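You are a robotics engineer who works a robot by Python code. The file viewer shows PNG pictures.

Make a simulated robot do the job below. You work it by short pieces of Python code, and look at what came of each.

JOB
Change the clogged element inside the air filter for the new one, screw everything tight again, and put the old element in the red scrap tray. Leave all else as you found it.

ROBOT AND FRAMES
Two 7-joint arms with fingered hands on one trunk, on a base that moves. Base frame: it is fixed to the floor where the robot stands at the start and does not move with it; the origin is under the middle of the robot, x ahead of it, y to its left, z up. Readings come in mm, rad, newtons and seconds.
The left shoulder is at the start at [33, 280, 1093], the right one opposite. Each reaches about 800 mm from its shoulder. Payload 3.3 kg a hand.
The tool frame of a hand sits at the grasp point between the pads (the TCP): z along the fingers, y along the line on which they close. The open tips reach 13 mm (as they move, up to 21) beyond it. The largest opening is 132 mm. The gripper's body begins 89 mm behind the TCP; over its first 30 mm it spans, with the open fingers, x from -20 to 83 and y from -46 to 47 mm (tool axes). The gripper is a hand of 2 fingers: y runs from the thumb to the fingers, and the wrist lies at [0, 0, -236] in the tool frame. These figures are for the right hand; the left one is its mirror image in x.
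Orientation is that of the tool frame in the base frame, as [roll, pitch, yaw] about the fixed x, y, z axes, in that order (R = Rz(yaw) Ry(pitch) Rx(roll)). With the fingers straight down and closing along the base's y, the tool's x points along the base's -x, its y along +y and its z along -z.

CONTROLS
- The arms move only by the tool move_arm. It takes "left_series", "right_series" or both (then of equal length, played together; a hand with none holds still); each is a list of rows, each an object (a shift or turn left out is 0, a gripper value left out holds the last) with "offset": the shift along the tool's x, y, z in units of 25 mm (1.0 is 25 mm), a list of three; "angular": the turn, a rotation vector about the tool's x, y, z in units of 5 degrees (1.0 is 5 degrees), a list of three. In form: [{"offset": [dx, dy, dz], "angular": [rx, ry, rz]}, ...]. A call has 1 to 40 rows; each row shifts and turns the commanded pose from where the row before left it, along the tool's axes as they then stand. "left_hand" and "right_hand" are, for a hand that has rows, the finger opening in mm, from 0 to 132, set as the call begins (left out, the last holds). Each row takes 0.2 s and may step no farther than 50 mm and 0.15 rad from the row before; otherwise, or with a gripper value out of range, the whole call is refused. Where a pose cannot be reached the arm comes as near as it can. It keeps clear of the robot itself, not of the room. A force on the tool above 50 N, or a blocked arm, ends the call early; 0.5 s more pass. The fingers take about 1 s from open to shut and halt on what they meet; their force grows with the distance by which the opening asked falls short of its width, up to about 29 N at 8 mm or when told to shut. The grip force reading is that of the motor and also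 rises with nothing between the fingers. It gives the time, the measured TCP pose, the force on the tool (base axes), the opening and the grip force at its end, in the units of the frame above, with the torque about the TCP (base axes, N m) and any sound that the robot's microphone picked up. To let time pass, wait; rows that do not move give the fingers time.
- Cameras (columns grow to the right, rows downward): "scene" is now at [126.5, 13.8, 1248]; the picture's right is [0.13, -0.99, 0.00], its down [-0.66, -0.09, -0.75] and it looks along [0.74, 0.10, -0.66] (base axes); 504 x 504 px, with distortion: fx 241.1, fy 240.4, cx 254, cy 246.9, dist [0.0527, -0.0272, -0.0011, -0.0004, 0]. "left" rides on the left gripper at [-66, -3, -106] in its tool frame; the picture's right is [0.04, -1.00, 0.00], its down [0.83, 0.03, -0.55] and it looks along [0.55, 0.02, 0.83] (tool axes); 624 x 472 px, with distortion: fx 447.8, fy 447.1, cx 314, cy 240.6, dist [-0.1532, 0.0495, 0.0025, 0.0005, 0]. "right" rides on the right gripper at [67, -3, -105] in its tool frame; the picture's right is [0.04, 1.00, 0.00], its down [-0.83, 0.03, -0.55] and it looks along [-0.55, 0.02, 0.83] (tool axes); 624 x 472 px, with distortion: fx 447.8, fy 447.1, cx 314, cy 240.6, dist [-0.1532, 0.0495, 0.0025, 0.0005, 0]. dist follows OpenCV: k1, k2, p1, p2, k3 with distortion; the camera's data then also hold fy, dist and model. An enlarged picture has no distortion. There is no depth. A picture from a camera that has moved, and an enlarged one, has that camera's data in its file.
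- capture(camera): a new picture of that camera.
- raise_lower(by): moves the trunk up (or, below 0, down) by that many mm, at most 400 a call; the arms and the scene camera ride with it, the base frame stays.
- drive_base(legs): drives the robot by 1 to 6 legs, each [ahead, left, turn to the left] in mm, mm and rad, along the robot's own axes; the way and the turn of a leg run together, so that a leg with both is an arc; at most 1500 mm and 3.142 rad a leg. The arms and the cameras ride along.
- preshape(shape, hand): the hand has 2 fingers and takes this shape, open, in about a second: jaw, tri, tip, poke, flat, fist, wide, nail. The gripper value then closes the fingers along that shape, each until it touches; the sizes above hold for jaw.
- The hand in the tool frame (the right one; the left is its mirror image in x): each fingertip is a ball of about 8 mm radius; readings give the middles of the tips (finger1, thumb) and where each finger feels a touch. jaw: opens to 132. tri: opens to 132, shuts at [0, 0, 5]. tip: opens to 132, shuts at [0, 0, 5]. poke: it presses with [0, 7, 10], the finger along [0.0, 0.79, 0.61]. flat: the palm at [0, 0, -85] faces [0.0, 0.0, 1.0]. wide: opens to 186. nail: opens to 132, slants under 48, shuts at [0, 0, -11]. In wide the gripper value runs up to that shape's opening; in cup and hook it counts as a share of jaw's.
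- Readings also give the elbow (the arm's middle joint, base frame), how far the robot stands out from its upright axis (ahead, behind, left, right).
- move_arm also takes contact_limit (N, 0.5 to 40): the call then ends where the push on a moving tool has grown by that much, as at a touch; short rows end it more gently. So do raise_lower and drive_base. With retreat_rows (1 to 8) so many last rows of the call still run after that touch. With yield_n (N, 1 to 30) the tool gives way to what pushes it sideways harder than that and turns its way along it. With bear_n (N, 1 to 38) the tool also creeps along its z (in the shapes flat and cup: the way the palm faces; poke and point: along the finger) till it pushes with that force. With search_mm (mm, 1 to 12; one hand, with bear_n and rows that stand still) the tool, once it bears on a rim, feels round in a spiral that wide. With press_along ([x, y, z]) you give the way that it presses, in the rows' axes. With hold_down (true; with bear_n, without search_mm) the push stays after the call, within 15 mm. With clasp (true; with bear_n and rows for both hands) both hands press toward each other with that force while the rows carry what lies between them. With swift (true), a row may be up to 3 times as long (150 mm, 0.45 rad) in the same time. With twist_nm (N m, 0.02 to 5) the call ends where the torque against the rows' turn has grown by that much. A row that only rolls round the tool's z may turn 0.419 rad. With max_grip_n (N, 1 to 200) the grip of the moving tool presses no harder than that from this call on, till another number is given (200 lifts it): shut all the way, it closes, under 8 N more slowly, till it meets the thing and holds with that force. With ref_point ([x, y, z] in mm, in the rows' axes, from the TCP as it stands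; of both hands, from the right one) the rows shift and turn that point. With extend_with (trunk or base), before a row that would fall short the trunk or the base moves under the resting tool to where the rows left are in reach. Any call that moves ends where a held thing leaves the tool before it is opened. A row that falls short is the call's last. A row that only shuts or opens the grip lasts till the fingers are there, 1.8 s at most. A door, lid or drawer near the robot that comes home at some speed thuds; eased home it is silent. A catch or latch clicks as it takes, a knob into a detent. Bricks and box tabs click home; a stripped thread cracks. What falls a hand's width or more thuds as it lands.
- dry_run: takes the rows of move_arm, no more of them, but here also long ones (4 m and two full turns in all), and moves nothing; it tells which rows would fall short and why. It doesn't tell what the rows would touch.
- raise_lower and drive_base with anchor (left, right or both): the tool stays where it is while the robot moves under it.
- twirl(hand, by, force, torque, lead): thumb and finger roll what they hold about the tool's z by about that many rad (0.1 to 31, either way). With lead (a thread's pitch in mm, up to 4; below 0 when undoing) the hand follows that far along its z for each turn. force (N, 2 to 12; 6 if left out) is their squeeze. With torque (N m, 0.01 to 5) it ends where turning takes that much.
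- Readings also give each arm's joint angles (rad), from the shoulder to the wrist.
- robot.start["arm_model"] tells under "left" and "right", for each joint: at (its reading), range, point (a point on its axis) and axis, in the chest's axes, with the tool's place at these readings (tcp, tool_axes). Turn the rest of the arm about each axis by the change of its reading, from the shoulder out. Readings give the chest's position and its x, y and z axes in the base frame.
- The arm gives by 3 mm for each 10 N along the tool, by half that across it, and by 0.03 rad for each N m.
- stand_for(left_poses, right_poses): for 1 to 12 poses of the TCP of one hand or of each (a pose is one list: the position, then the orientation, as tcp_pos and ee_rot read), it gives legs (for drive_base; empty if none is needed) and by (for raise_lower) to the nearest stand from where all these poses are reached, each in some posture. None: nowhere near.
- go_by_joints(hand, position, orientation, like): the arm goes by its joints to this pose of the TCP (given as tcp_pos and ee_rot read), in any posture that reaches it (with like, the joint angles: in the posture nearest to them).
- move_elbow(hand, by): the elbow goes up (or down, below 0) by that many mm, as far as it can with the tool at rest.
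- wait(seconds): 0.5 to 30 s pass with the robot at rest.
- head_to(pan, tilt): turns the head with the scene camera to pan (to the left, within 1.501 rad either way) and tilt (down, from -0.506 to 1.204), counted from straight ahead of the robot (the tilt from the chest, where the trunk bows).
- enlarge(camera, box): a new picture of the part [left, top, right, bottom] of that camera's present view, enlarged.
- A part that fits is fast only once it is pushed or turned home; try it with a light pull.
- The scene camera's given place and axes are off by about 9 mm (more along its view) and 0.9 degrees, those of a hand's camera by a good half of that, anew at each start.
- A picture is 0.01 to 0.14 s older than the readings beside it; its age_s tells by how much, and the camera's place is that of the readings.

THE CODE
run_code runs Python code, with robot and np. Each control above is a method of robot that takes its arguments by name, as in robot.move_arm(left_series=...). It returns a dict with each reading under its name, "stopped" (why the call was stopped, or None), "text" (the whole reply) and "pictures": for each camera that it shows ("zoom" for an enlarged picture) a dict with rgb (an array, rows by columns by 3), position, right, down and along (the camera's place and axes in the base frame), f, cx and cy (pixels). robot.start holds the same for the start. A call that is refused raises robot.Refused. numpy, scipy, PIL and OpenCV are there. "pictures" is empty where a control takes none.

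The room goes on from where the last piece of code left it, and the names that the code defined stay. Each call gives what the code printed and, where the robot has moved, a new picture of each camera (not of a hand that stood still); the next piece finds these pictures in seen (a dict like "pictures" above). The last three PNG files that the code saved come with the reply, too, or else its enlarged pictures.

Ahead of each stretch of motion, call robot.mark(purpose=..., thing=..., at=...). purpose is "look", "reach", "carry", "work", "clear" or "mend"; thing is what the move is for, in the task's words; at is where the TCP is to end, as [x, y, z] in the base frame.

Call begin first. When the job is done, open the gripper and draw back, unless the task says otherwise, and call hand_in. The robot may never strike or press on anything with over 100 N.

Request:
begin()

```text
The code runs in /workdir/runs/start0.
time: 0.0
left_tcp_pos: [303.6, 275.0, 1061.7]
left_ee_rot: [-3.14, -0.002, -3.141]
left_force: [-0.1, -0.1, 0.0]
left_ft_torque: [0.0, 0.0, 0.03]
left_opening: 131.8
left_gripper_force: 0.0
left_shape: jaw
left_fingertips: [[-0.6, 73.5, 4.8], [0.0, -75.3, 5.5]]
left_joint angles: [2.843, 0.578, -2.1, 1.969, -1.461, 0.965, -1.974]
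left_elbow: [137.3, 417.1, 1330.9]
right_tcp_pos: [280.9, -37.5, 1063.4]
right_ee_rot: [-3.14, -0.003, -3.14]
right_force: [-0.9, -0.5, -0.2]
right_ft_torque: [0.0, 0.0, -0.03]
right_opening: 132.2
right_gripper_force: 0.1
right_shape: jaw
right_fingertips: [[0.1, 74.4, 5.0], [0.8, -74.2, 4.5]]
right_joint angles: [2.69, -0.026, -1.745, 1.625, -1.262, 1.038, 1.726]
right_elbow: [179.3, -247.2, 1344.1]
trunk travel left (down, up): [-375.0, 386.0]
robot x, y, heading: [-4.7, -2.7, 0.005]
stands out: [395.0, 280.0, 491.0, 332.0]
chest position: [17.3, 0.6, 1093.3]
chest axes: [[0.9978, -0.0001, -0.0663], [0.0, 1.0, -0.0012], [0.0663, 0.0012, 0.9978]]
head pan, tilt: [0.133, 0.719]
at 0 s; pictures: scene, right, left
```

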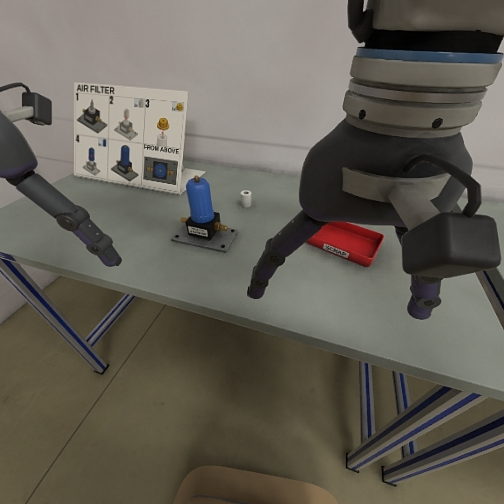

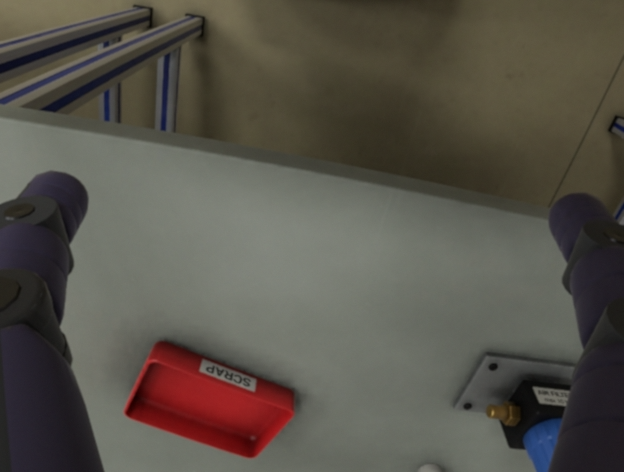

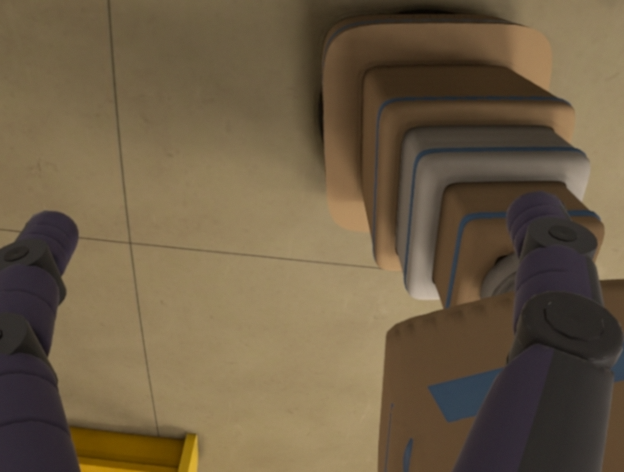

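```python
from PIL import Image
import cv2
print(robot.start.keys())
for k,v in robot.start['pictures'].items():
    print(k,{a:(b if a!='rgb' else b.shape) for a,b in v.items()})
print(robot.start['arm_model'])
r=robot.enlarge(camera='scene',box=[68,76,198,206])
r2=robot.enlarge(camera='scene',box=[165,165,265,265])
print({a:(b if a!='rgb' else b.shape) for a,b in r2['pictures']['zoom'].items()})
```

```text
dict_keys(['stopped', 'text', 'time', 'left_tcp_pos', 'left_ee_rot', 'left_force', 'left_ft_torque', 'left_opening', 'left_gripper_force', 'left_shape', 'left_fingertips', 'left_joint angles', 'left_elbow', 'right_tcp_pos', 'right_ee_rot', 'right_force', 'right_ft_torque', 'right_opening', 'right_gripper_force', 'right_shape', 'right_fingertips', 'right_joint angles', 'right_elbow', 'trunk travel left (down, up)', 'robot x, y, heading', 'stands out', 'chest position', 'chest axes', 'head pan, tilt', 'pictures', 'arm_model'])
scene {'position': array([ 126.5,   13.8, 1248. ]), 'right': array([ 1.320e-01, -9.913e-01,  8.000e-04]), 'down': array([-0.6557, -0.0879, -0.7499]), 'along': array([ 0.7434,  0.0984, -0.6616]), 'f': 241.1, 'cx': 254.0, 'cy': 246.9, 'fy': 240.4, 'dist': array([ 0.0527, -0.0272, -0.0011, -0.0004,  0.    ]), 'model': 'radial', 'age_s': 0.043, 'rgb': (504, 504, 3)}
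right {'position': array([ 215.4,  -39.4, 1169.3]), 'right': array([-4.060e-02,  9.992e-01, -6.000e-04]), 'down': array([0.8329, 0.0342, 0.5525]), 'along': array([ 0.5521,  0.0218, -0.8335]), 'f': 447.8, 'cx': 314.0, 'cy': 240.6, 'fy': 447.1, 'dist': array([-0.1532,  0.0495,  0.0025,  0.0005,  0.    ]), 'model': 'radial', 'age_s': 0.02, 'rgb': (472, 624, 3)}
left {'position': array([ 370.4,  273.3, 1167.8]), 'right': array([-0.0417, -0.9991,  0.0016]), 'down': array([-0.8316,  0.0355,  0.5543]), 'along': array([-0.5539,  0.0219, -0.8323]), 'f': 447.8, 'cx': 314.0, 'cy': 240.6, 'fy': 447.1, 'dist': array([-0.1532,  0.0495,  0.0025,  0.0005,  0.    ]), 'model': 'radial', 'age_s': 0.045, 'rgb': (472, 624, 3)}
{'left': {'at': [2.84262, 0.5777, -2.09981, 1.96821, -1.46067, 0.96569, -1.97467], 'range': [[-1.15192, 2.96706], [-0.40143, 2.56563], [-2.56563, 2.56563], [0.03491, 2.51327], [-1.46608, 1.46608], [-2.00713, 2.00713], [-3.00197, 3.00197]], 'point': [[16.8, 212.9, 1.0], [16.8, 278.9, 1.1], [38.1, 326.6, 71.2], [105.5, 417.2, 243.2], [213.2, 249.7, 261.3], [269.4, 272.6, 224.8], [273.1, 272.7, 169.9]], 'axis': [[0.0001, -1.0, -0.0012], [-0.9565, -0.0004, 0.2919], [-0.2444, -0.5453, -0.8018], [0.7452, 0.4234, -0.5151], [-0.4655, -0.2227, -0.8566], [-0.3925, 0.9194, -0.0257], [-0.0683, -0.0013, 0.9977]], 'slides': [False, False, False, False, False, False, False], 'tcp': [285.5, 272.9, -11.0], 'tool_axes': [[-0.9977, -0.0005, -0.0683], [-0.0006, 1.0, 0.0013], [0.0683, 0.0013, -0.9977]]}, 'right': {'at': [2.68868, -0.02531, -1.7462, 1.62543, -1.26152, 1.03777, 1.72596], 'range': [[-1.15192, 2.96706], [-0.40143, 2.56563], [-2.56563, 2.56563], [0.03491, 2.51327], [-1.46608, 1.46608], [-2.00713, 2.00713], [-3.00197, 3.00197]], 'point': [[16.8, -215.4, 0.5], [16.8, -281.5, 0.5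], [54.8, -279.4, 79.1], [147.6, -246.5, 259.8], [184.3, -49.9, 256.2], [246.8, -40.5, 224.4], [250.6, -40.5, 169.6]], 'axis': [[0.0001, -1.0, -0.0012], [0.9005, 0.0006, -0.4349], [0.4348, 0.0243, 0.9002], [-0.8886, 0.1739, 0.4245], [0.4421, 0.078, 0.8936], [-0.154, 0.988, -0.01], [0.0683, 0.0006, -0.9977]], 'slides': [False, False, False, False, False, False, False], 'tcp': [263.0, -40.4, -11.4], 'tool_axes': [[-0.9977, 0.0001, -0.0683], [0.0001, 1.0, 0.0006], [0.0683, 0.0006, -0.9977]]}}
{'position': array([ 126.5,   13.8, 1248. ]), 'right': array([ 1.320e-01, -9.913e-01,  8.000e-04]), 'down': array([-0.6557, -0.0879, -0.7499]), 'along': array([ 0.7434,  0.0984, -0.6616]), 'f': 1218.9, 'cx': 447.6, 'cy': 412.1, 'age_s': 0.043, 'rgb': (504, 504, 3)}
at 0 s; pictures: 002_zoom.png, 003_zoom.png
```

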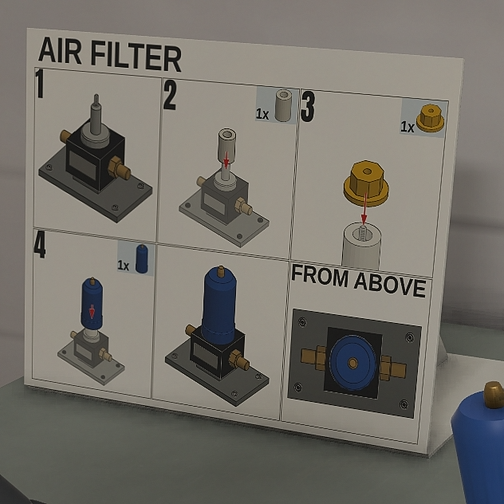

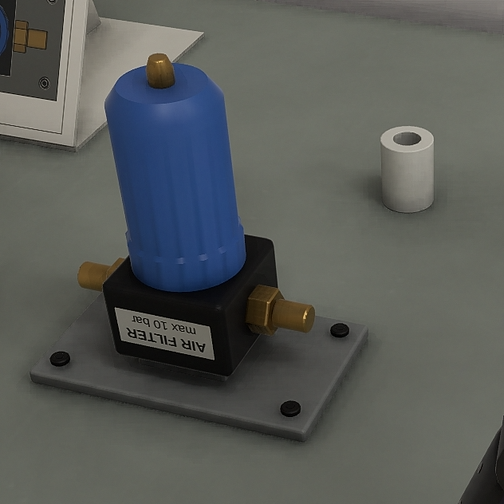

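```python
a=robot.enlarge(camera='scene',box=[72,88,146,162])
b=robot.enlarge(camera='scene',box=[120,90,194,164])
c=robot.enlarge(camera='scene',box=[72,126,146,200])
```

```text
at 0 s; pictures: 004_zoom.png, 005_zoom.png, 006_zoom.png
```

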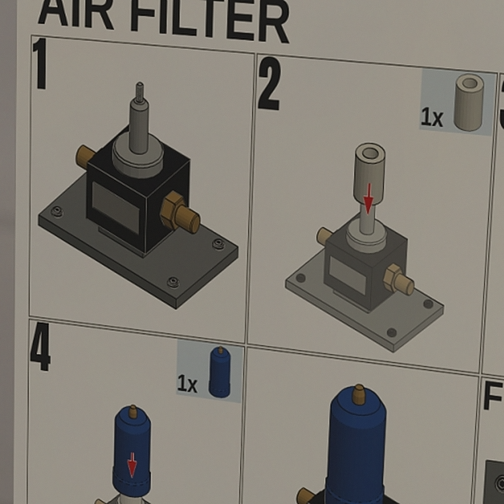

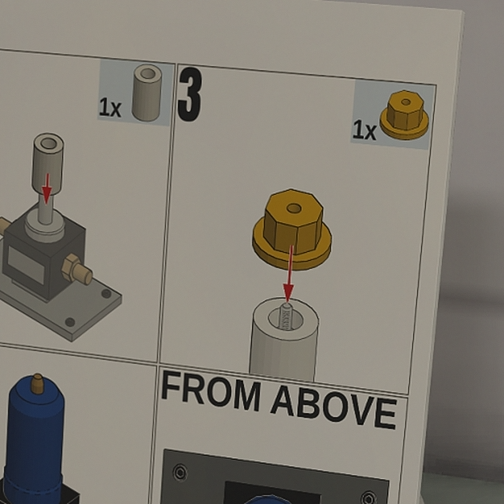

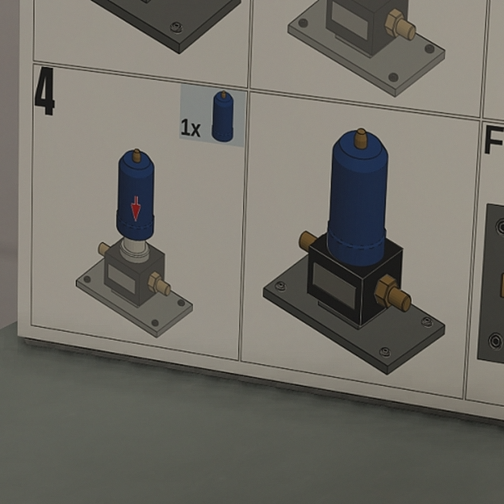

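```python
a=robot.enlarge(camera='right',box=[400,302,624,472])
b=robot.enlarge(camera='scene',box=[290,190,400,300])
c=robot.enlarge(camera='scene',box=[0,60,330,390])
```

```text
at 0 s; pictures: 007_zoom.png, 008_zoom.png, 009_zoom.png
```

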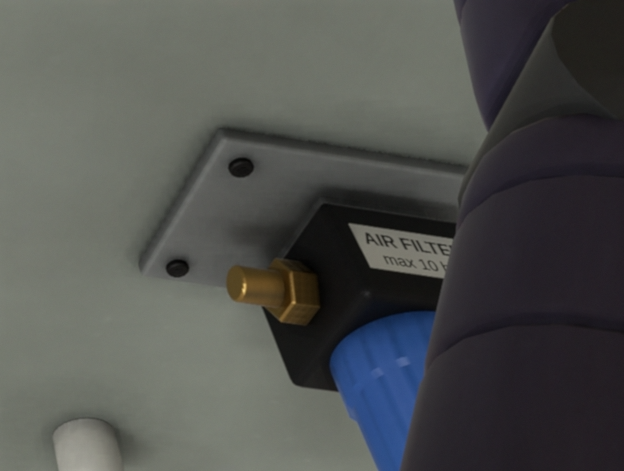

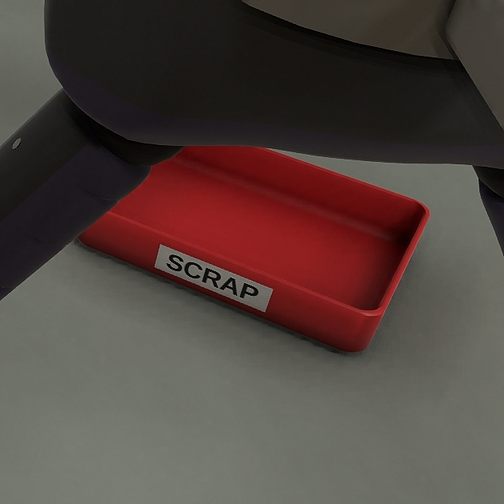

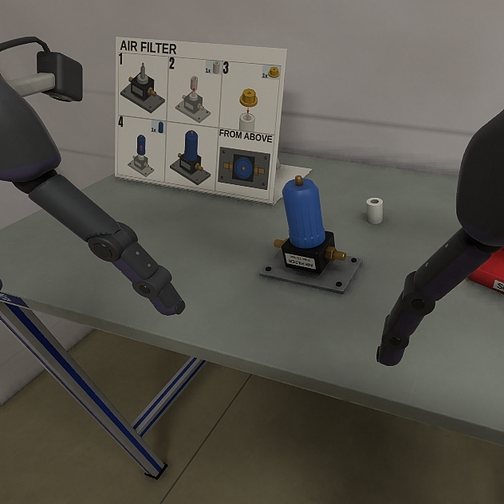

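```python
from scipy.spatial.transform import Rotation as Rot
def ray(p,u,v):
    if 'dist' in p and p.get('dist') is not None:
        K=np.array([[p['f'],0,p['cx']],[0,p.get('fy',p['f']),p['cy']],[0,0,1.]])
        x,y=cv2.undistortPointsIter(np.array([[[u,v]]],float),K,np.array(p['dist'],float),None,None,(3,100,1e-9))[0,0]
    else:
        x=(u-p['cx'])/p['f']; y=(v-p['cy'])/p.get('fy',p['f'])
    d=x*np.array(p['right'])+y*np.array(p['down'])+np.array(p['along'])
    return np.array(p['position'],float),d/np.linalg.norm(d)
def tri(*rs):
    A=np.zeros((3,3));b=np.zeros(3)
    for o,d in rs:
        M=np.eye(3)-np.outer(d,d);A+=M;b+=M@o
    x=np.linalg.solve(A,b)
    return x.round(1),[round(float(np.linalg.norm(np.cross(x-o,d))),1) for o,d in rs]
def onz(p,u,v,z):
    o,d=ray(p,u,v);return (o+d*(z-o[2])/d[2]).round(1)
def proj(p,X):
    X=np.atleast_2d(np.array(X,float))-p['position']
    c=np.stack([X@p['right'],X@p['down'],X@p['along']],1)
    if 'dist' in p and p.get('dist') is not None:
        K=np.array([[p['f'],0,p['cx']],[0,p.get('fy',p['f']),p['cy']],[0,0,1.]])
        return cv2.projectPoints(c,np.zeros(3),np.zeros(3),K,np.array(p['dist'],float))[0][:,0]
    return np.stack([p['cx']+p['f']*c[:,0]/c[:,2],p['cy']+p['f']*c[:,1]/c[:,2]],1)
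def zoom(cam,box): return robot.enlarge(camera=cam,box=[float(x) for x in box])['pictures']['zoom']
S0=r2['pictures']['zoom']; R0=a['pictures']['zoom']; T0=b['pictures']['zoom']
print(tri(ray(S0,290,408),ray(R0,240,167)))
print(tri(ray(S0,340,330),ray(R0,177,268)))
print(tri(ray(S0,309,318),ray(R0,236,283)))
print(tri(ray(S0,305,433),ray(R0,220,129)))
Rr=robot.start['pictures']['right']; Ss=robot.start['pictures']['scene']
print('tray corners',tri(ray(T0,380,313),ray(Rr,158,342)),tri(ray(T0,429,207),ray(Rr,125,413)))
```

```text
(array([510.3, 131.7, 907.5]), [5.1, 5.1])
(array([555.2, 117.9, 916.6]), [5.1, 5.1])
(array([531.9, 125.4, 939.4]), [4.6, 4.6])
(array([500.7, 124. , 900.8]), [3.7, 3.7])
tray corners (array([ 320.8,  -84.4, 1072.6]), [0.8, 0.8]) (array([ 393.9, -120.2, 1049.7]), [0.9, 0.9])
at 0 s; pictures: none, as the robot has not moved
```

```python
for nm,uv in dict(legL=(103,372),legR1=(350,468),legR2=(388,481),basefront=(250,470)).items():
    print(nm,onz(Ss,*uv,0),onz(Ss,*uv,250))
Image.fromarray(Ss['rgb']).resize((1008,1008),Image.LANCZOS).save('s.png')
Image.fromarray(Rr['rgb']).resize((1248,944),Image.LANCZOS).save('r.png')
for z in (820,850,880,910):
    print(z,'edge scene',onz(Ss,130,286,z),onz(Ss,400,360,z),'right',onz(Rr,100,132,z),onz(Rr,500,208,z))
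    print('   screws',onz(S0,290,408,z),onz(R0,240,167,z),onz(S0,340,330,z),onz(R0,177,268,z),onz(S0,60,358,z))
    print('   elem',onz(S0,408,200,z),'tray',onz(T0,362,348,z),onz(T0,80,243,z))
```

```text
legL [518.6 803.5   0. ] [440.1 645.3 250. ]
legR1 [ 317.8 -328.8    0. ] [ 279.5 -260.2  250. ]
legR2 [ 298.1 -462.3    0. ] [ 263.7 -367.   250. ]
basefront [262.1  45.7   0. ] [234.9  39.3 250. ]
820 edge scene [438.7 335.1 820. ] [ 346.9 -211.8  820. ] right [ 344.4 -214.1  820. ] [403.7 138.4 820. ]
   screws [599.5 161.1 820. ] [619.1 191.3 820. ] [669.9 148.1 820. ] [696.8 179.7 820. ] [623.9 298.1 820. ]
   elem [814.  131.4 820. ] tray [ 574.2 -210.   820. ] [642.  -62.4 820. ]
850 edge scene [416.8 312.6 850. ] [ 331.5 -196.   850. ] right [ 333.3 -199.1  850. ] [387.5 123.2 850. ]
   screws [566.4 150.8 850. ] [584.5 171.5 850. ] [631.8 138.7 850. ] [655.5 160.9 850. ] [589.1 278.2 850. ]
   elem [765.8 123.1 850. ] tray [ 542.8 -194.3  850. ] [605.9 -57.1 850. ]
880 edge scene [394.9 290.1 880. ] [ 316.  -180.2  880. ] right [ 322.3 -184.1  880. ] [371.4 107.9 880. ]
   screws [533.2 140.5 880. ] [549.8 151.7 880. ] [593.7 129.3 880. ] [614.1 142.1 880. ] [554.2 258.2 880. ]
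   elem [717.6 114.9 880. ] tray [ 511.4 -178.7  880. ] [569.7 -51.8 880. ]
910 edge scene [373.  267.5 910. ] [ 300.6 -164.4  910. ] right [ 311.2 -169.1  910. ] [355.2  92.6 910. ]
   screws [500.1 130.1 910. ] [515.1 131.9 910. ] [555.6 119.9 910. ] [572.8 123.3 910. ] [519.3 238.3 910. ]
   elem [669.5 106.6 910. ] tray [ 480.1 -163.   910. ] [533.6 -46.4 910. ]
at 0 s; pictures: s.png, r.png
```

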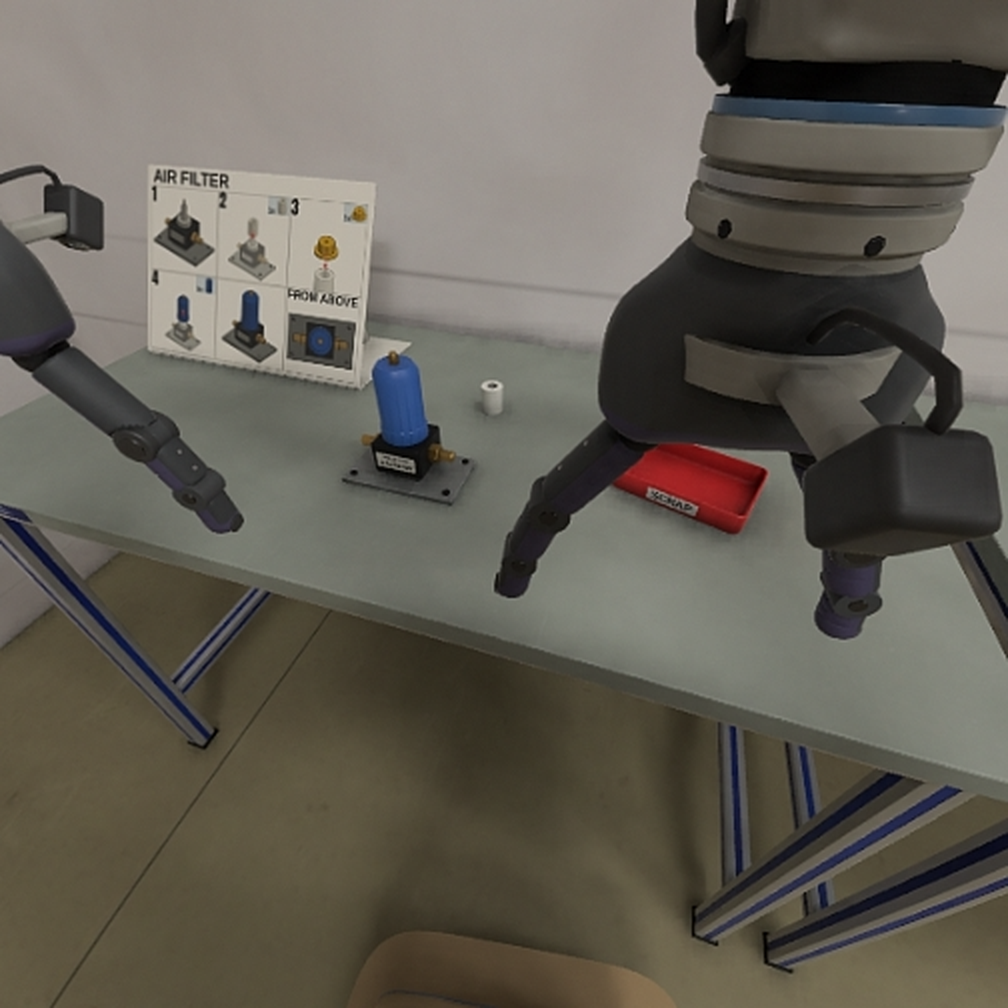

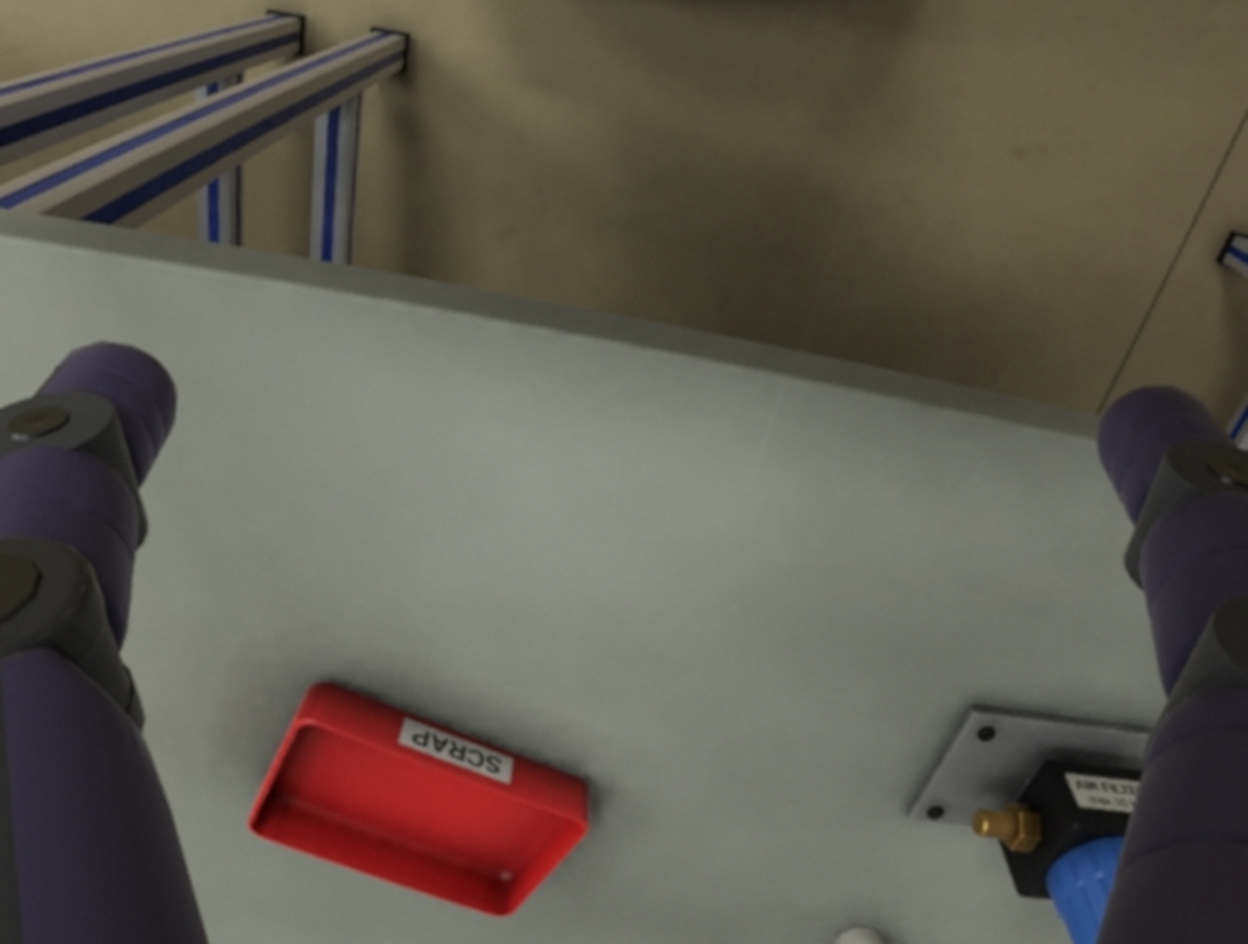

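```python
from scipy.optimize import least_squares
AM=robot.start['arm_model']
def fk(side,q):
    m=AM[side];R=np.eye(3);t=np.zeros(3);pts=[]
    for i in range(7):
        p=np.array(m['point'][i]);ax=np.array(m['axis'][i]);ax=ax/np.linalg.norm(ax)
        pts.append(R@p+t)
        Ri=Rot.from_rotvec(ax*(q[i]-m['at'][i])).as_matrix()
        t=t+R@(p-Ri@p);R=R@Ri
    return R@np.array(m['tcp'])+t,R@np.array(m['tool_axes']).T,pts
def Rdown(yaw,tilt=0,tdir=0):
    # fingers down; yaw = heading of the tool's x; tilt leans the fingers toward heading tdir
    R=Rot.from_euler('xyz',[np.pi,0,yaw]).as_matrix()
    return Rot.from_rotvec(tilt*np.array([np.sin(tdir),-np.cos(tdir),0])).as_matrix()@R
def rpy(R): return Rot.from_matrix(R).as_euler('xyz')
def pose(p,R): return [float(x) for x in list(p)+list(rpy(R))]
def ik(side,P,R,chest,q0=None,w=0.02):
    cp,cR=chest;Pc=cR.T@(np.array(P)-cp);Rc=cR.T@R
    m=AM[side];lo,hi=np.array(m['range']).T
    q0=np.clip(np.array(m['at'] if q0 is None else q0),lo+1e-3,hi-1e-3)
    mid=(lo+hi)/2
    def f(q):
        p,r,_=fk(side,q)
        return np.r_[(p-Pc)/10,Rot.from_matrix(r@Rc.T).as_rotvec()*20,w*(((q-mid)/(hi-lo)*2)**3)[:6]*10]
    s=least_squares(f,q0,bounds=(lo,hi))
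    p,r,pts=fk(side,s.x)
    return s.x.round(2),round(float(np.linalg.norm(p-Pc)),1),(cR@pts[3]+cp).round()
print(np.array(AM['left']['tool_axes']), fk('left',AM['left']['at'])[:2])
L=[pose((574,194,z),Rdown(0)) for z in (980,1120)]+[pose((500,330,950),Rdown(0))]
Rr_=[pose((574,194,z),Rdown(np.pi)) for z in (970,1050)]+[pose((718,115,905),Rdown(np.pi)),pose((570,-125,930),Rdown(np.pi))]
print(robot.stand_for(left_poses=L,right_poses=Rr_)['text'])
print(robot.stand_for(left_poses=L)['text'])
print(robot.stand_for(right_poses=Rr_)['text'])
```

```text
[[-9.977e-01 -5.000e-04 -6.830e-02]
 [-6.000e-04  1.000e+00  1.300e-03]
 [ 6.830e-02  1.300e-03 -9.977e-01]] (array([285.5, 272.9, -11. ]), array([[-9.977e-01, -6.000e-04,  6.830e-02],
       [-5.000e-04,  1.000e+00,  1.300e-03],
       [-6.830e-02,  1.300e-03, -9.977e-01]]))
legs: None
by: None
legs: [[150.0, 0.0, 0.0]]
by: 100.0
legs: [[300.0, 225.0, 0.0]]
by: 0.0
at 0 s; pictures: scene
```

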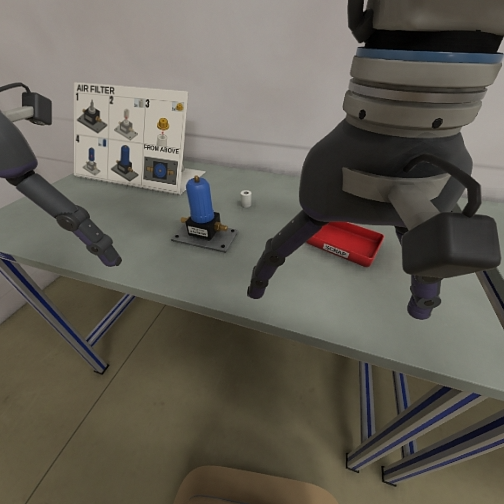

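```python
def chest_at(bx,by,th,h,tilt=0.0):
    Rz=Rot.from_euler('z',th).as_matrix()
    return np.array([bx,by,1093+h])+Rz@np.array([10,0,0]),Rz@Rot.from_euler('y',tilt).as_matrix()
th0=-0.166
n=np.array([np.cos(th0),np.sin(th0)]);tt=np.array([-np.sin(th0),np.cos(th0)])
for h in (100,180):
  for t in (200,280):
    b_=160*n+t*tt
    ch=chest_at(*b_,th0,h,0.03)
    print('h',h,'t',t,b_.round())
    for z in (980,1130):
        print('  L',z,*ik('left',(574,194,z),Rdown(0),ch,q0=[2,0.6,-1.5,1.5,-1,1,1]))
    for P in ((574,194,970),(574,194,1050),(718,115,905),(570,-125,930)):
        for tl in (0,0.45):
            print('  R',P,tl,*ik('right',P,Rdown(np.pi+0.3,tl,0.3),ch,q0=[2,0.2,-1.5,1.5,-1,1,1]))
```

```text
h 100 t 200 [191. 171.]
  L 980 [ 2.18  0.05 -2.04  1.69 -1.07  0.53  1.8 ] 0.0 [ 508.  388. 1345.]
  L 1130 [ 2.57 -0.04 -2.14  1.46 -1.09  1.03  1.63] 0.0 [ 431.  378. 1425.]
  R (574, 194, 970) 0 [ 2.02 -0.4  -1.87  1.1  -1.22  0.53  1.11] 12.9 [ 429.  -14. 1291.]
  R (574, 194, 970) 0.45 [ 2.08 -0.32 -1.83  1.6  -1.1  -0.01  1.51] 0.0 [ 427.  -34. 1311.]
  R (574, 194, 1050) 0 [ 2.36 -0.4  -2.07  1.18 -0.88  0.9   1.32] 13.6 [ 388.   -9. 1361.]
  R (574, 194, 1050) 0.45 [ 2.32 -0.29 -1.79  1.57 -1.06  0.24  1.5 ] 0.0 [ 393.  -38. 1368.]
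  R (718, 115, 905) 0 [ 1.86 -0.4  -2.57  0.73 -0.57  0.85  1.12] 25.0 [ 448.  -28. 1237.]
  R (718, 115, 905) 0.45 [ 1.66 -0.2  -1.76  0.94 -1.09 -0.12  0.68] 0.0 [ 461.  -74. 1204.]
  R (570, -125, 930) 0 [ 2.05  0.39 -2.16  1.66 -1.13  0.38  0.76] 0.0 [ 410. -241. 1300.]
  R (570, -125, 930) 0.45 [ 1.88  0.81 -1.89  2.16 -1.08 -0.24  0.84] 0.0 [ 350. -337. 1245.]
h 100 t 280 [204. 250.]
  L 980 [ 2.17 -0.22 -2.03  1.4  -1.07  0.64  1.83] 0.0 [ 500.  393. 1333.]
  L 1130 [ 2.58 -0.3  -2.22  1.2  -0.94  1.2   1.76] 0.0 [ 422.  386. 1409.]
  R (574, 194, 970) 0 [ 2.14 -0.28 -2.04  1.34 -1.07  0.64  1.19] 0.0 [ 439.   30. 1322.]
  R (574, 194, 970) 0.45 [ 2.12 -0.07 -1.88  1.94 -1.06 -0.09  1.56] 0.0 [ 443.  -27. 1329.]
  R (574, 194, 1050) 0 [ 2.36 -0.3  -2.08  1.28 -1.03  0.9   1.17] 0.0 [ 405.   40. 1371.]
  R (574, 194, 1050) 0.45 [ 2.33 -0.02 -1.81  1.91 -1.05  0.16  1.54] 0.0 [ 406.  -36. 1383.]
  R (718, 115, 905) 0 [ 1.78 -0.4  -2.57  0.53 -0.92  0.94  0.75] 9.1 [ 464.   51. 1216.]
  R (718, 115, 905) 0.45 [ 1.71  0.09 -1.82  1.3  -1.04 -0.14  0.75] 0.0 [ 472.  -80. 1218.]
  R (570, -125, 930) 0 [ 2.07  0.59 -2.2   1.66 -1.18  0.35  0.55] 0.0 [ 392. -212. 1294.]
  R (570, -125, 930) 0.45 [ 1.82  1.09 -1.8   2.11 -1.1  -0.16  0.53] 0.0 [ 298. -300. 1222.]
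h 180 t 200 [191. 171.]
  L 980 [ 1.96  0.04 -2.05  1.66 -1.08  0.32  1.79] 0.0 [ 535.  381. 1364.]
  L 1130 [ 2.37  0.03 -2.05  1.62 -1.08  0.75  1.76] 0.0 [ 476.  390. 1468.]
  R (574, 194, 970) 0 [ 1.7  -0.4  -1.74  1.   -1.34  0.18  0.96] 13.3 [ 447.  -16. 1294.]
  R (574, 194, 970) 0.45 [ 1.77 -0.34 -1.86  1.53 -1.16 -0.26  1.41] 0.0 [ 450.  -34. 1312.]
  R (574, 194, 1050) 0 [ 2.02 -0.4  -1.87  1.1  -1.22  0.53  1.11] 12.9 [ 429.  -14. 1371.]
  R (574, 194, 1050) 0.45 [ 2.08 -0.32 -1.83  1.6  -1.1  -0.01  1.51] 0.0 [ 427.  -34. 1391.]
  R (718, 115, 905) 0 [ 1.65 -0.4  -2.57  0.65 -0.59  0.7   1.05] 29.2 [ 451.  -28. 1264.]
  R (718, 115, 905) 0.45 [ 1.05 -0.21 -0.83  0.8  -0.96 -1.01 -0.26] 0.0 [ 431.  -73. 1144.]
  R (570, -125, 930) 0 [ 1.81  0.4  -2.1   1.58 -1.12  0.19  0.71] 0.0 [ 427. -245. 1316.]
  R (570, -125, 930) 0.45 [ 1.52  0.83 -1.76  2.05 -1.02 -0.45  0.64] 0.0 [ 352. -340. 1250.]
h 180 t 280 [204. 250.]
  L 980 [ 1.93 -0.23 -2.03  1.37 -1.1   0.42  1.79] 0.0 [ 525.  386. 1352.]
  L 1130 [ 2.36 -0.24 -2.06  1.35 -1.05  0.86  1.8 ] 0.0 [ 468.  394. 1455.]
  R (574, 194, 970) 0 [ 1.89 -0.29 -2.03  1.29 -1.11  0.42  1.14] 0.0 [ 462.   29. 1340.]
  R (574, 194, 970) 0.45 [ 1.85 -0.1  -1.94  1.88 -1.09 -0.33  1.49] 0.0 [ 470.  -24. 1334.]
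  R (574, 194, 1050) 0 [ 2.14 -0.28 -2.04  1.34 -1.07  0.64  1.19] 0.0 [ 439.   30. 1402.]
  R (574, 194, 1050) 0.45 [ 2.12 -0.07 -1.88  1.94 -1.06 -0.09  1.56] 0.0 [ 443.  -27. 1409.]
  R (718, 115, 905) 0 [ 1.57 -0.4  -2.57  0.44 -0.87  0.79  0.74] 12.4 [ 463.   51. 1243.]
  R (718, 115, 905) 0.45 [ 1.41  0.09 -1.64  1.15 -1.02 -0.37  0.49] 0.0 [ 467.  -79. 1216.]
  R (570, -125, 930) 0 [ 1.81  0.61 -2.11  1.59 -1.15  0.16  0.5 ] 0.0 [ 407. -218. 1312.]
  R (570, -125, 930) 0.45 [ 1.4   1.09 -1.61  2.01 -0.99 -0.35  0.33] 0.0 [ 298. -300. 1240.]
at 0 s; pictures: none, as the robot has not moved
```

```python
def show(r,side=None):
    out=[]
    for k,v in r.items():
        if k in('pictures','text','arm_model'):continue
        if side and (k.startswith('left' if side=='right' else 'right')):continue
        out.append(f'{k}: {v}')
    print('\n'.join(out))
robot.mark(purpose='reach',thing='air filter bowl',at=[574,194,1020])
r=robot.raise_lower(by=100);print(r['text'])
S1=zoom('scene',[150,200,260,310]);R1=zoom('right',[370,270,624,462])
```

```text
time: 1.8
left_tcp_pos: [304.0, 276.3, 1159.5]
left_ee_rot: [-3.14, -0.003, -3.141]
left_force: [-0.2, 0.2, -0.3]
left_ft_torque: [-0.02, -0.03, -0.01]
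left_opening: 131.8
left_gripper_force: 0.0
left_shape: jaw
left_fingertips: [[-0.6, 73.5, 4.8], [0.0, -75.3, 5.5]]
left_joint angles: [2.789, 0.562, -2.115, 1.934, -1.459, 0.958, -2.0]
left_elbow: [132.9, 414.2, 1428.9]
right_tcp_pos: [282.7, -37.7, 1162.8]
right_ee_rot: [-3.139, -0.003, -3.14]
right_force: [-0.2, -0.6, -0.4]
right_ft_torque: [-0.02, -0.02, 0.03]
right_opening: 132.2
right_gripper_force: 0.0
right_shape: jaw
right_fingertips: [[0.1, 74.4, 5.0], [0.8, -74.2, 4.5]]
right_joint angles: [2.56, -0.047, -1.653, 1.541, -1.466, 0.965, 1.6]
right_elbow: [195.2, -236.3, 1431.7]
trunk travel left (down, up): [-475.0, 286.0]
robot x, y, heading: [-4.7, -2.7, 0.005]
stands out: [396.0, 280.0, 487.0, 333.0]
chest position: [8.8, 0.9, 1192.6]
chest axes: [[0.9996, 0.0, -0.0291], [0.0, 1.0, -0.0012], [0.0291, 0.0012, 0.9996]]
head pan, tilt: [0.133, 0.719]
at 2 s; pictures: scene, right, left, 015_zoom.png, 016_zoom.png
```

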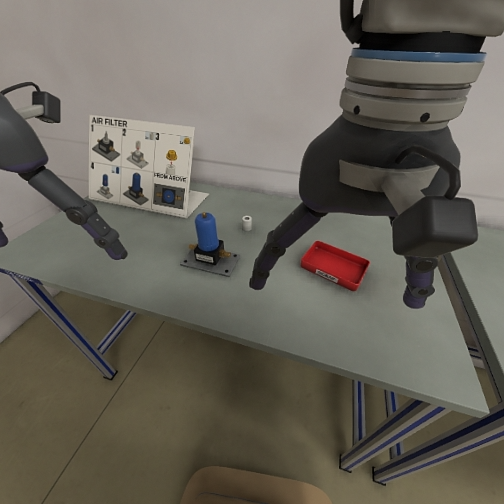

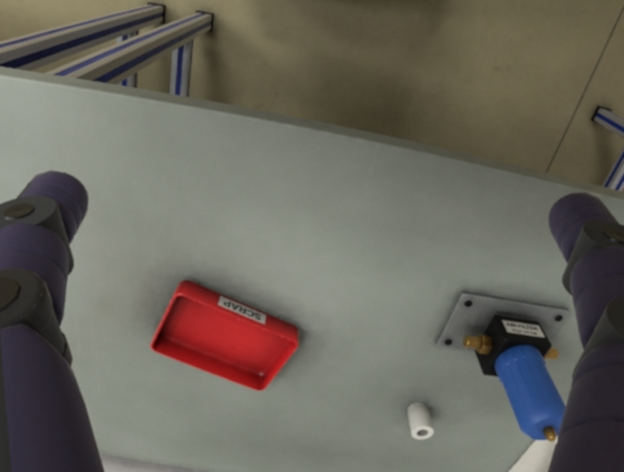

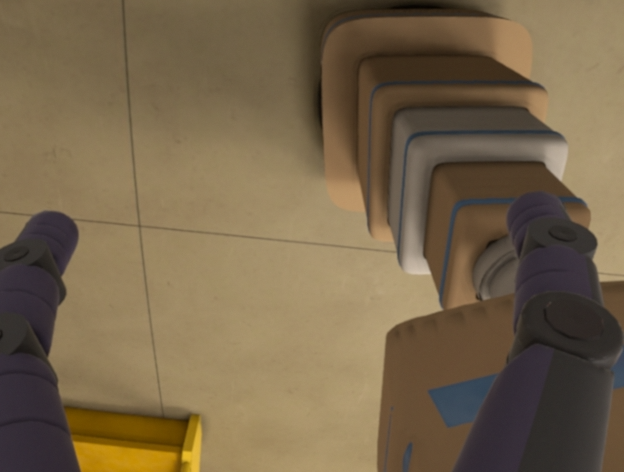

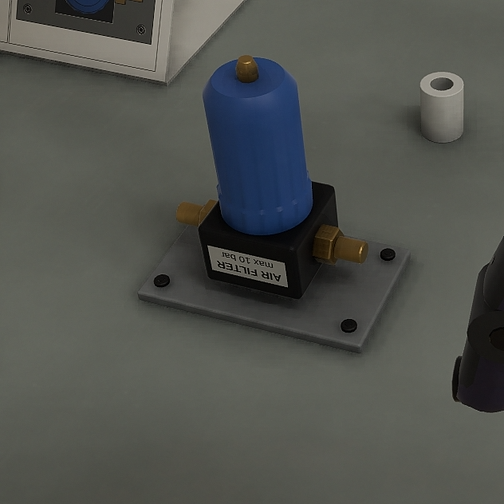

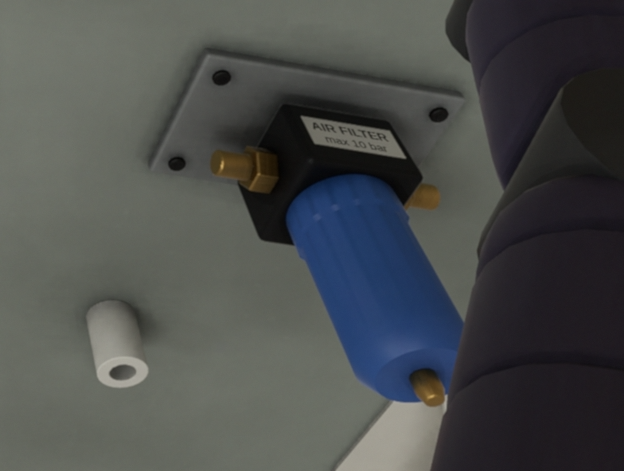

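```python
Ss1=seen['scene'];Rr1=seen['right']
print('scrNR',tri(ray(S0,290,408),ray(S1,348.5,325)),tri(ray(R0,240,167),ray(R1,221.5,77.5)))
print('scrFR',tri(ray(S0,340,330),ray(S1,388,254)),tri(ray(R0,177,268),ray(R1,177,163.5)))
print('scrNL',tri(ray(S0,60,358),ray(S1,162,280)))
print('port',tri(ray(S0,309,318),ray(S1,363,252)),tri(ray(R0,236,283),ray(R1,217,165)))
print('nipple',tri(ray(S0,160,58),ray(S1,247,60)))
print('elem top',tri(ray(S0,407,138),ray(S1,442,83)))
print('tray',tri(ray(Rr,125,413),ray(Rr1,152,347)),tri(ray(Rr,254,457),ray(Rr1,262,389)))
print(S1['position'],R1['position'])
```

```text
scrNR (array([552.6, 147. , 862.3]), [0.5, 0.5]) (array([558.9, 156.9, 872.1]), [0.0, 0.0])
scrFR (array([617.3, 135.6, 861.3]), [0.5, 0.5]) (array([622.7, 146. , 873.8]), [0.0, 0.0])
scrNL (array([575.1, 270.8, 861.7]), [0.5, 0.5])
port (array([585. , 142.8, 892.4]), [0.7, 0.7]) (array([596.6, 155.8, 899.1]), [0.3, 0.3])
nipple (array([ 596.5,  200.7, 1016.7]), [0.6, 0.6])
elem top (array([769.6, 123.8, 890.3]), [0.3, 0.3])
tray (array([ 636.1, -228.2,  886.1]), [0.2, 0.2]) (array([701.4, -89.8, 891.9]), [0.5, 0.5])
[ 115.3   14.  1348.1] [ 215.4  -39.9 1268.3]
at 2 s; pictures: none, as the robot has not moved
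```

```python
for nn,t,th in ((200,300,-0.166),(200,280,-0.05),(195,300,0.0)):
    b_=nn*n+t*tt
    ch=chest_at(*b_,th,100,0.03)
    print(nn,t,th,b_.round())
    for P in ((600,208,970),(600,208,1110),(600,380,940),(520,380,1050)):
        print('  L',P,*ik('left',P,Rdown(0),ch,q0=[2,0.6,-1.5,1.5,-1,1,1]))
    for P in ((600,208,940),(600,208,1020),(770,128,880),(640,-150,900)):
        for tl in (0,0.35):
            print('  R',P,tl,*ik('right',P,Rdown(np.pi+0.3,tl,0.3),ch,q0=[2,0.2,-1.5,1.5,-1,1,1]))
print(onz(Ss1,200,322,858),onz(Ss1,420,388,858),onz(Rr1,200,110,858),onz(Rr1,500,168,858))
```

```text
200 300 -0.166 [247. 263.]
  L (600, 208, 970) [ 2.15 -0.21 -1.99  1.49 -1.07  0.58  1.89] 0.0 [ 546.  409. 1330.]
  L (600, 208, 1110) [ 2.53 -0.25 -2.09  1.32 -1.01  1.06  1.8 ] 0.0 [ 476.  410. 1408.]
  L (600, 380, 940) [ 2.12  0.36 -2.05  2.1  -1.09  0.29  1.86] 0.0 [ 579.  569. 1324.]
  L (520, 380, 1050) [ 2.45  0.41 -1.78  2.34 -1.09  0.65  2.17] 0.0 [ 520.  593. 1398.]
  R (600, 208, 940) 0 [ 2.06 -0.25 -2.    1.44 -1.08  0.51  1.25] 0.0 [ 491.   35. 1305.]
  R (600, 208, 940) 0.35 [ 2.05 -0.11 -1.9   1.9  -1.06 -0.04  1.54] 0.0 [ 494.   -5. 1311.]
  R (600, 208, 1020) 0 [ 2.29 -0.25 -2.01  1.41 -1.05  0.75  1.25] 0.0 [ 460.   39. 1360.]
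  R (600, 208, 1020) 0.35 [ 2.28 -0.06 -1.83  1.89 -1.04  0.21  1.54] 0.0 [ 460.  -13. 1370.]
  R (770, 128, 880) 0 [ 1.7  -0.4  -2.57  0.48 -0.9   0.89  0.74] 12.5 [ 507.   63. 1197.]
  R (770, 128, 880) 0.35 [ 1.66 -0.03 -1.85  1.   -1.08 -0.    0.61] 0.0 [ 519.  -31. 1202.]
  R (640, -150, 900) 0 [ 1.94  0.58 -2.2   1.41 -1.19  0.35  0.34] 0.0 [ 447. -198. 1263.]
  R (640, -150, 900) 0.35 [ 1.77  1.   -1.85  1.8  -1.09 -0.06  0.33] 0.0 [ 366. -276. 1216.]
200 280 -0.05 [244. 243.]
  L (600, 208, 970) [ 2.15 -0.29 -2.    1.39 -1.07  0.62  1.77] 0.0 [ 517.  402. 1325.]
  L (600, 208, 1110) [ 2.54 -0.33 -2.13  1.24 -0.95  1.12  1.72] 0.0 [ 447.  395. 1402.]
  L (600, 380, 940) [ 2.11  0.28 -2.05  1.97 -1.08  0.33  1.7 ] 0.0 [ 543.  563. 1322.]
  L (520, 380, 1050) [ 2.44  0.37 -1.83  2.24 -1.09  0.64  1.98] 0.0 [ 481.  589. 1399.]
  R (600, 208, 940) 0 [ 2.07 -0.18 -2.    1.53 -1.07  0.48  1.37] 0.0 [ 517.   24. 1310.]
  R (600, 208, 940) 0.35 [ 2.08 -0.09 -1.92  1.95 -1.07 -0.04  1.68] 0.0 [ 5.180e+02 -1.000e+00  1.318e+03]
  R (600, 208, 1020) 0 [ 2.29 -0.17 -2.    1.5  -1.06  0.72  1.36] 0.0 [ 485.   24. 1365.]
  R (600, 208, 1020) 0.35 [ 2.31 -0.03 -1.85  1.94 -1.06  0.2   1.67] 0.0 [ 483.  -14. 1376.]
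  R (770, 128, 880) 0 [ 1.71 -0.34 -2.57  0.5  -0.96  0.9   0.76] 5.5 [ 532.   58. 1199.]
  R (770, 128, 880) 0.35 [ 1.69  0.1  -1.88  1.21 -1.07 -0.05  0.79] 0.0 [ 548.  -55. 1212.]
  R (640, -150, 900) 0 [ 1.99  0.76 -2.2   1.62 -1.21  0.26  0.47] 0.0 [ 463. -234. 1265.]
  R (640, -150, 900) 0.35 [ 1.78  1.16 -1.83  1.98 -1.14 -0.13  0.45] 0.0 [ 383. -302. 1211.]
195 300 0.0 [242. 264.]
  L (600, 208, 970) [ 2.04 -0.4  -1.87  1.14 -1.28  0.56  1.57] 1.9 [ 505.  404. 1296.]
  L (600, 208, 1110) [ 2.6  -0.4  -2.26  1.22 -0.54  1.19  1.99] 4.0 [ 424.  408. 1402.]
  L (600, 380, 940) [ 2.09  0.15 -2.04  1.84 -1.07  0.37  1.67] 0.0 [ 531.  561. 1321.]
  L (520, 380, 1050) [ 2.42  0.25 -1.83  2.13 -1.07  0.65  1.95] 0.0 [ 470.  587. 1401.]
  R (600, 208, 940) 0 [ 2.08 -0.05 -2.01  1.67 -1.07  0.43  1.42] 0.0 [ 531.   22. 1316.]
  R (600, 208, 940) 0.35 [ 2.1   0.01 -1.95  2.07 -1.07 -0.07  1.73] 0.0 [ 530.    4. 1324.]
  R (600, 208, 1020) 0 [ 2.3  -0.04 -2.    1.64 -1.06  0.67  1.4 ] 0.0 [ 498.   20. 1370.]
  R (600, 208, 1020) 0.35 [ 2.32  0.07 -1.87  2.06 -1.06  0.18  1.71] 0.0 [ 493.  -13. 1380.]
  R (770, 128, 880) 0 [ 1.73 -0.24 -2.57  0.57 -0.97  0.9   0.74] 0.2 [ 548.   68. 1207.]
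  R (770, 128, 880) 0.35 [ 1.71  0.24 -1.9   1.35 -1.06 -0.08  0.83] 0.0 [ 557.  -61. 1217.]
  R (640, -150, 900) 0 [ 2.02  0.89 -2.21  1.65 -1.25  0.24  0.42] 0.0 [ 460. -229. 1260.]
  R (640, -150, 900) 0.35 [ 1.74  1.3  -1.77  1.99 -1.18 -0.12  0.37] 0.0 [ 374. -291. 1202.]
[394.8 173.7 858. ] [ 319.6 -264.1  858. ] [ 343.2 -143.5  858. ] [389.2 155.2 858. ]
at 2 s; pictures: none, as the robot has not moved
```

```python
print('card',onz(Ss1,88,201,858),onz(Ss1,188,218,858))
robot.mark(purpose='reach',thing='air filter bowl',at=[600,208,985])
r=robot.drive_base(legs=[[237,260,-0.10]]);print(r['text'])
```

```text
card [844.  749.2 858. ] [788.2 338.5 858. ]
time: 4.7
left_tcp_pos: [576.9, 488.5, 1161.6]
left_ee_rot: [-3.141, -0.001, 3.04]
left_force: [0.1, -0.6, 0.1]
left_ft_torque: [0.0, 0.03, 0.01]
left_opening: 131.8
left_gripper_force: 0.1
left_shape: jaw
left_fingertips: [[-0.6, 73.5, 4.8], [0.0, -75.3, 5.5]]
left_joint angles: [2.791, 0.56, -2.115, 1.934, -1.461, 0.958, -2.0]
left_elbow: [420.8, 645.2, 1430.2]
right_tcp_pos: [522.5, 179.9, 1162.9]
right_ee_rot: [3.141, -0.001, 3.04]
right_force: [-1.2, -0.2, -0.2]
right_ft_torque: [0.0, 0.0, -0.01]
right_opening: 132.2
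right_gripper_force: 0.0
right_shape: jaw
right_fingertips: [[0.1, 74.4, 5.0], [0.8, -74.2, 4.5]]
right_joint angles: [2.562, -0.047, -1.653, 1.541, -1.466, 0.967, 1.6]
right_elbow: [416.2, -10.3, 1430.2]
trunk travel left (down, up): [-475.0, 286.0]
robot x, y, heading: [243.4, 246.6, -0.1]
stands out: [395.0, 307.0, 486.0, 333.0]
chest position: [256.6, 245.6, 1192.5]
chest axes: [[0.9945, -0.1008, -0.0287], [0.1008, 0.9949, -0.001], [0.0286, -0.0019, 0.9996]]
head pan, tilt: [0.133, 0.719]
at 5 s; pictures: scene, right, left
```

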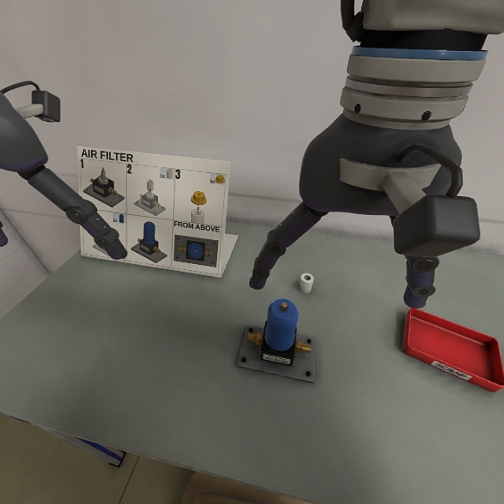

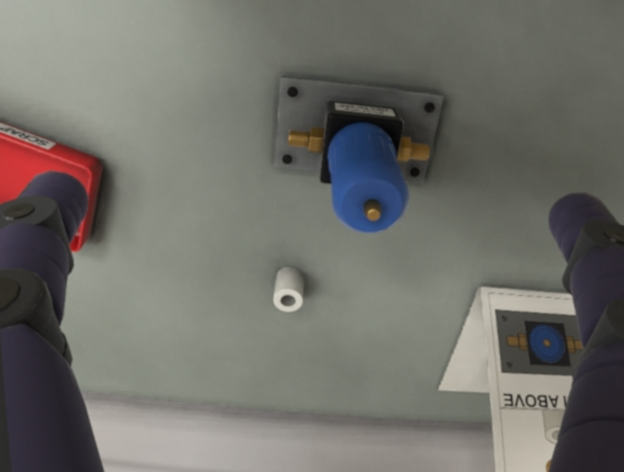

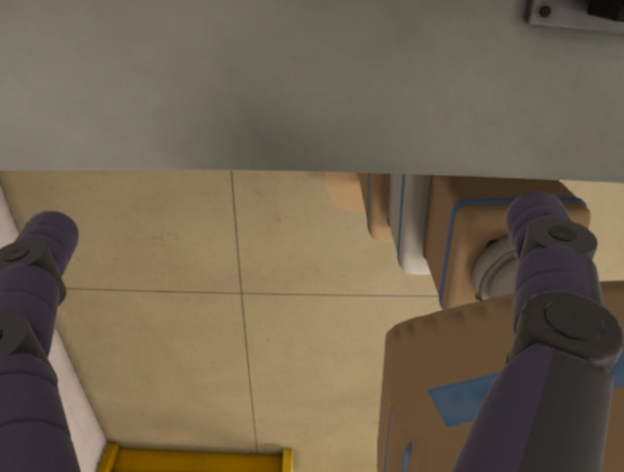

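```python
Ss2=seen['scene'];Rr2=seen['right'];Ll2=seen['left'];st2=r
S2=zoom('scene',[225,270,340,385]);R2=zoom('right',[240,65,480,247]);R2e=zoom('right',[235,250,345,333])
```

```text
at 5 s; pictures: 020_zoom.png, 021_zoom.png, 022_zoom.png
```

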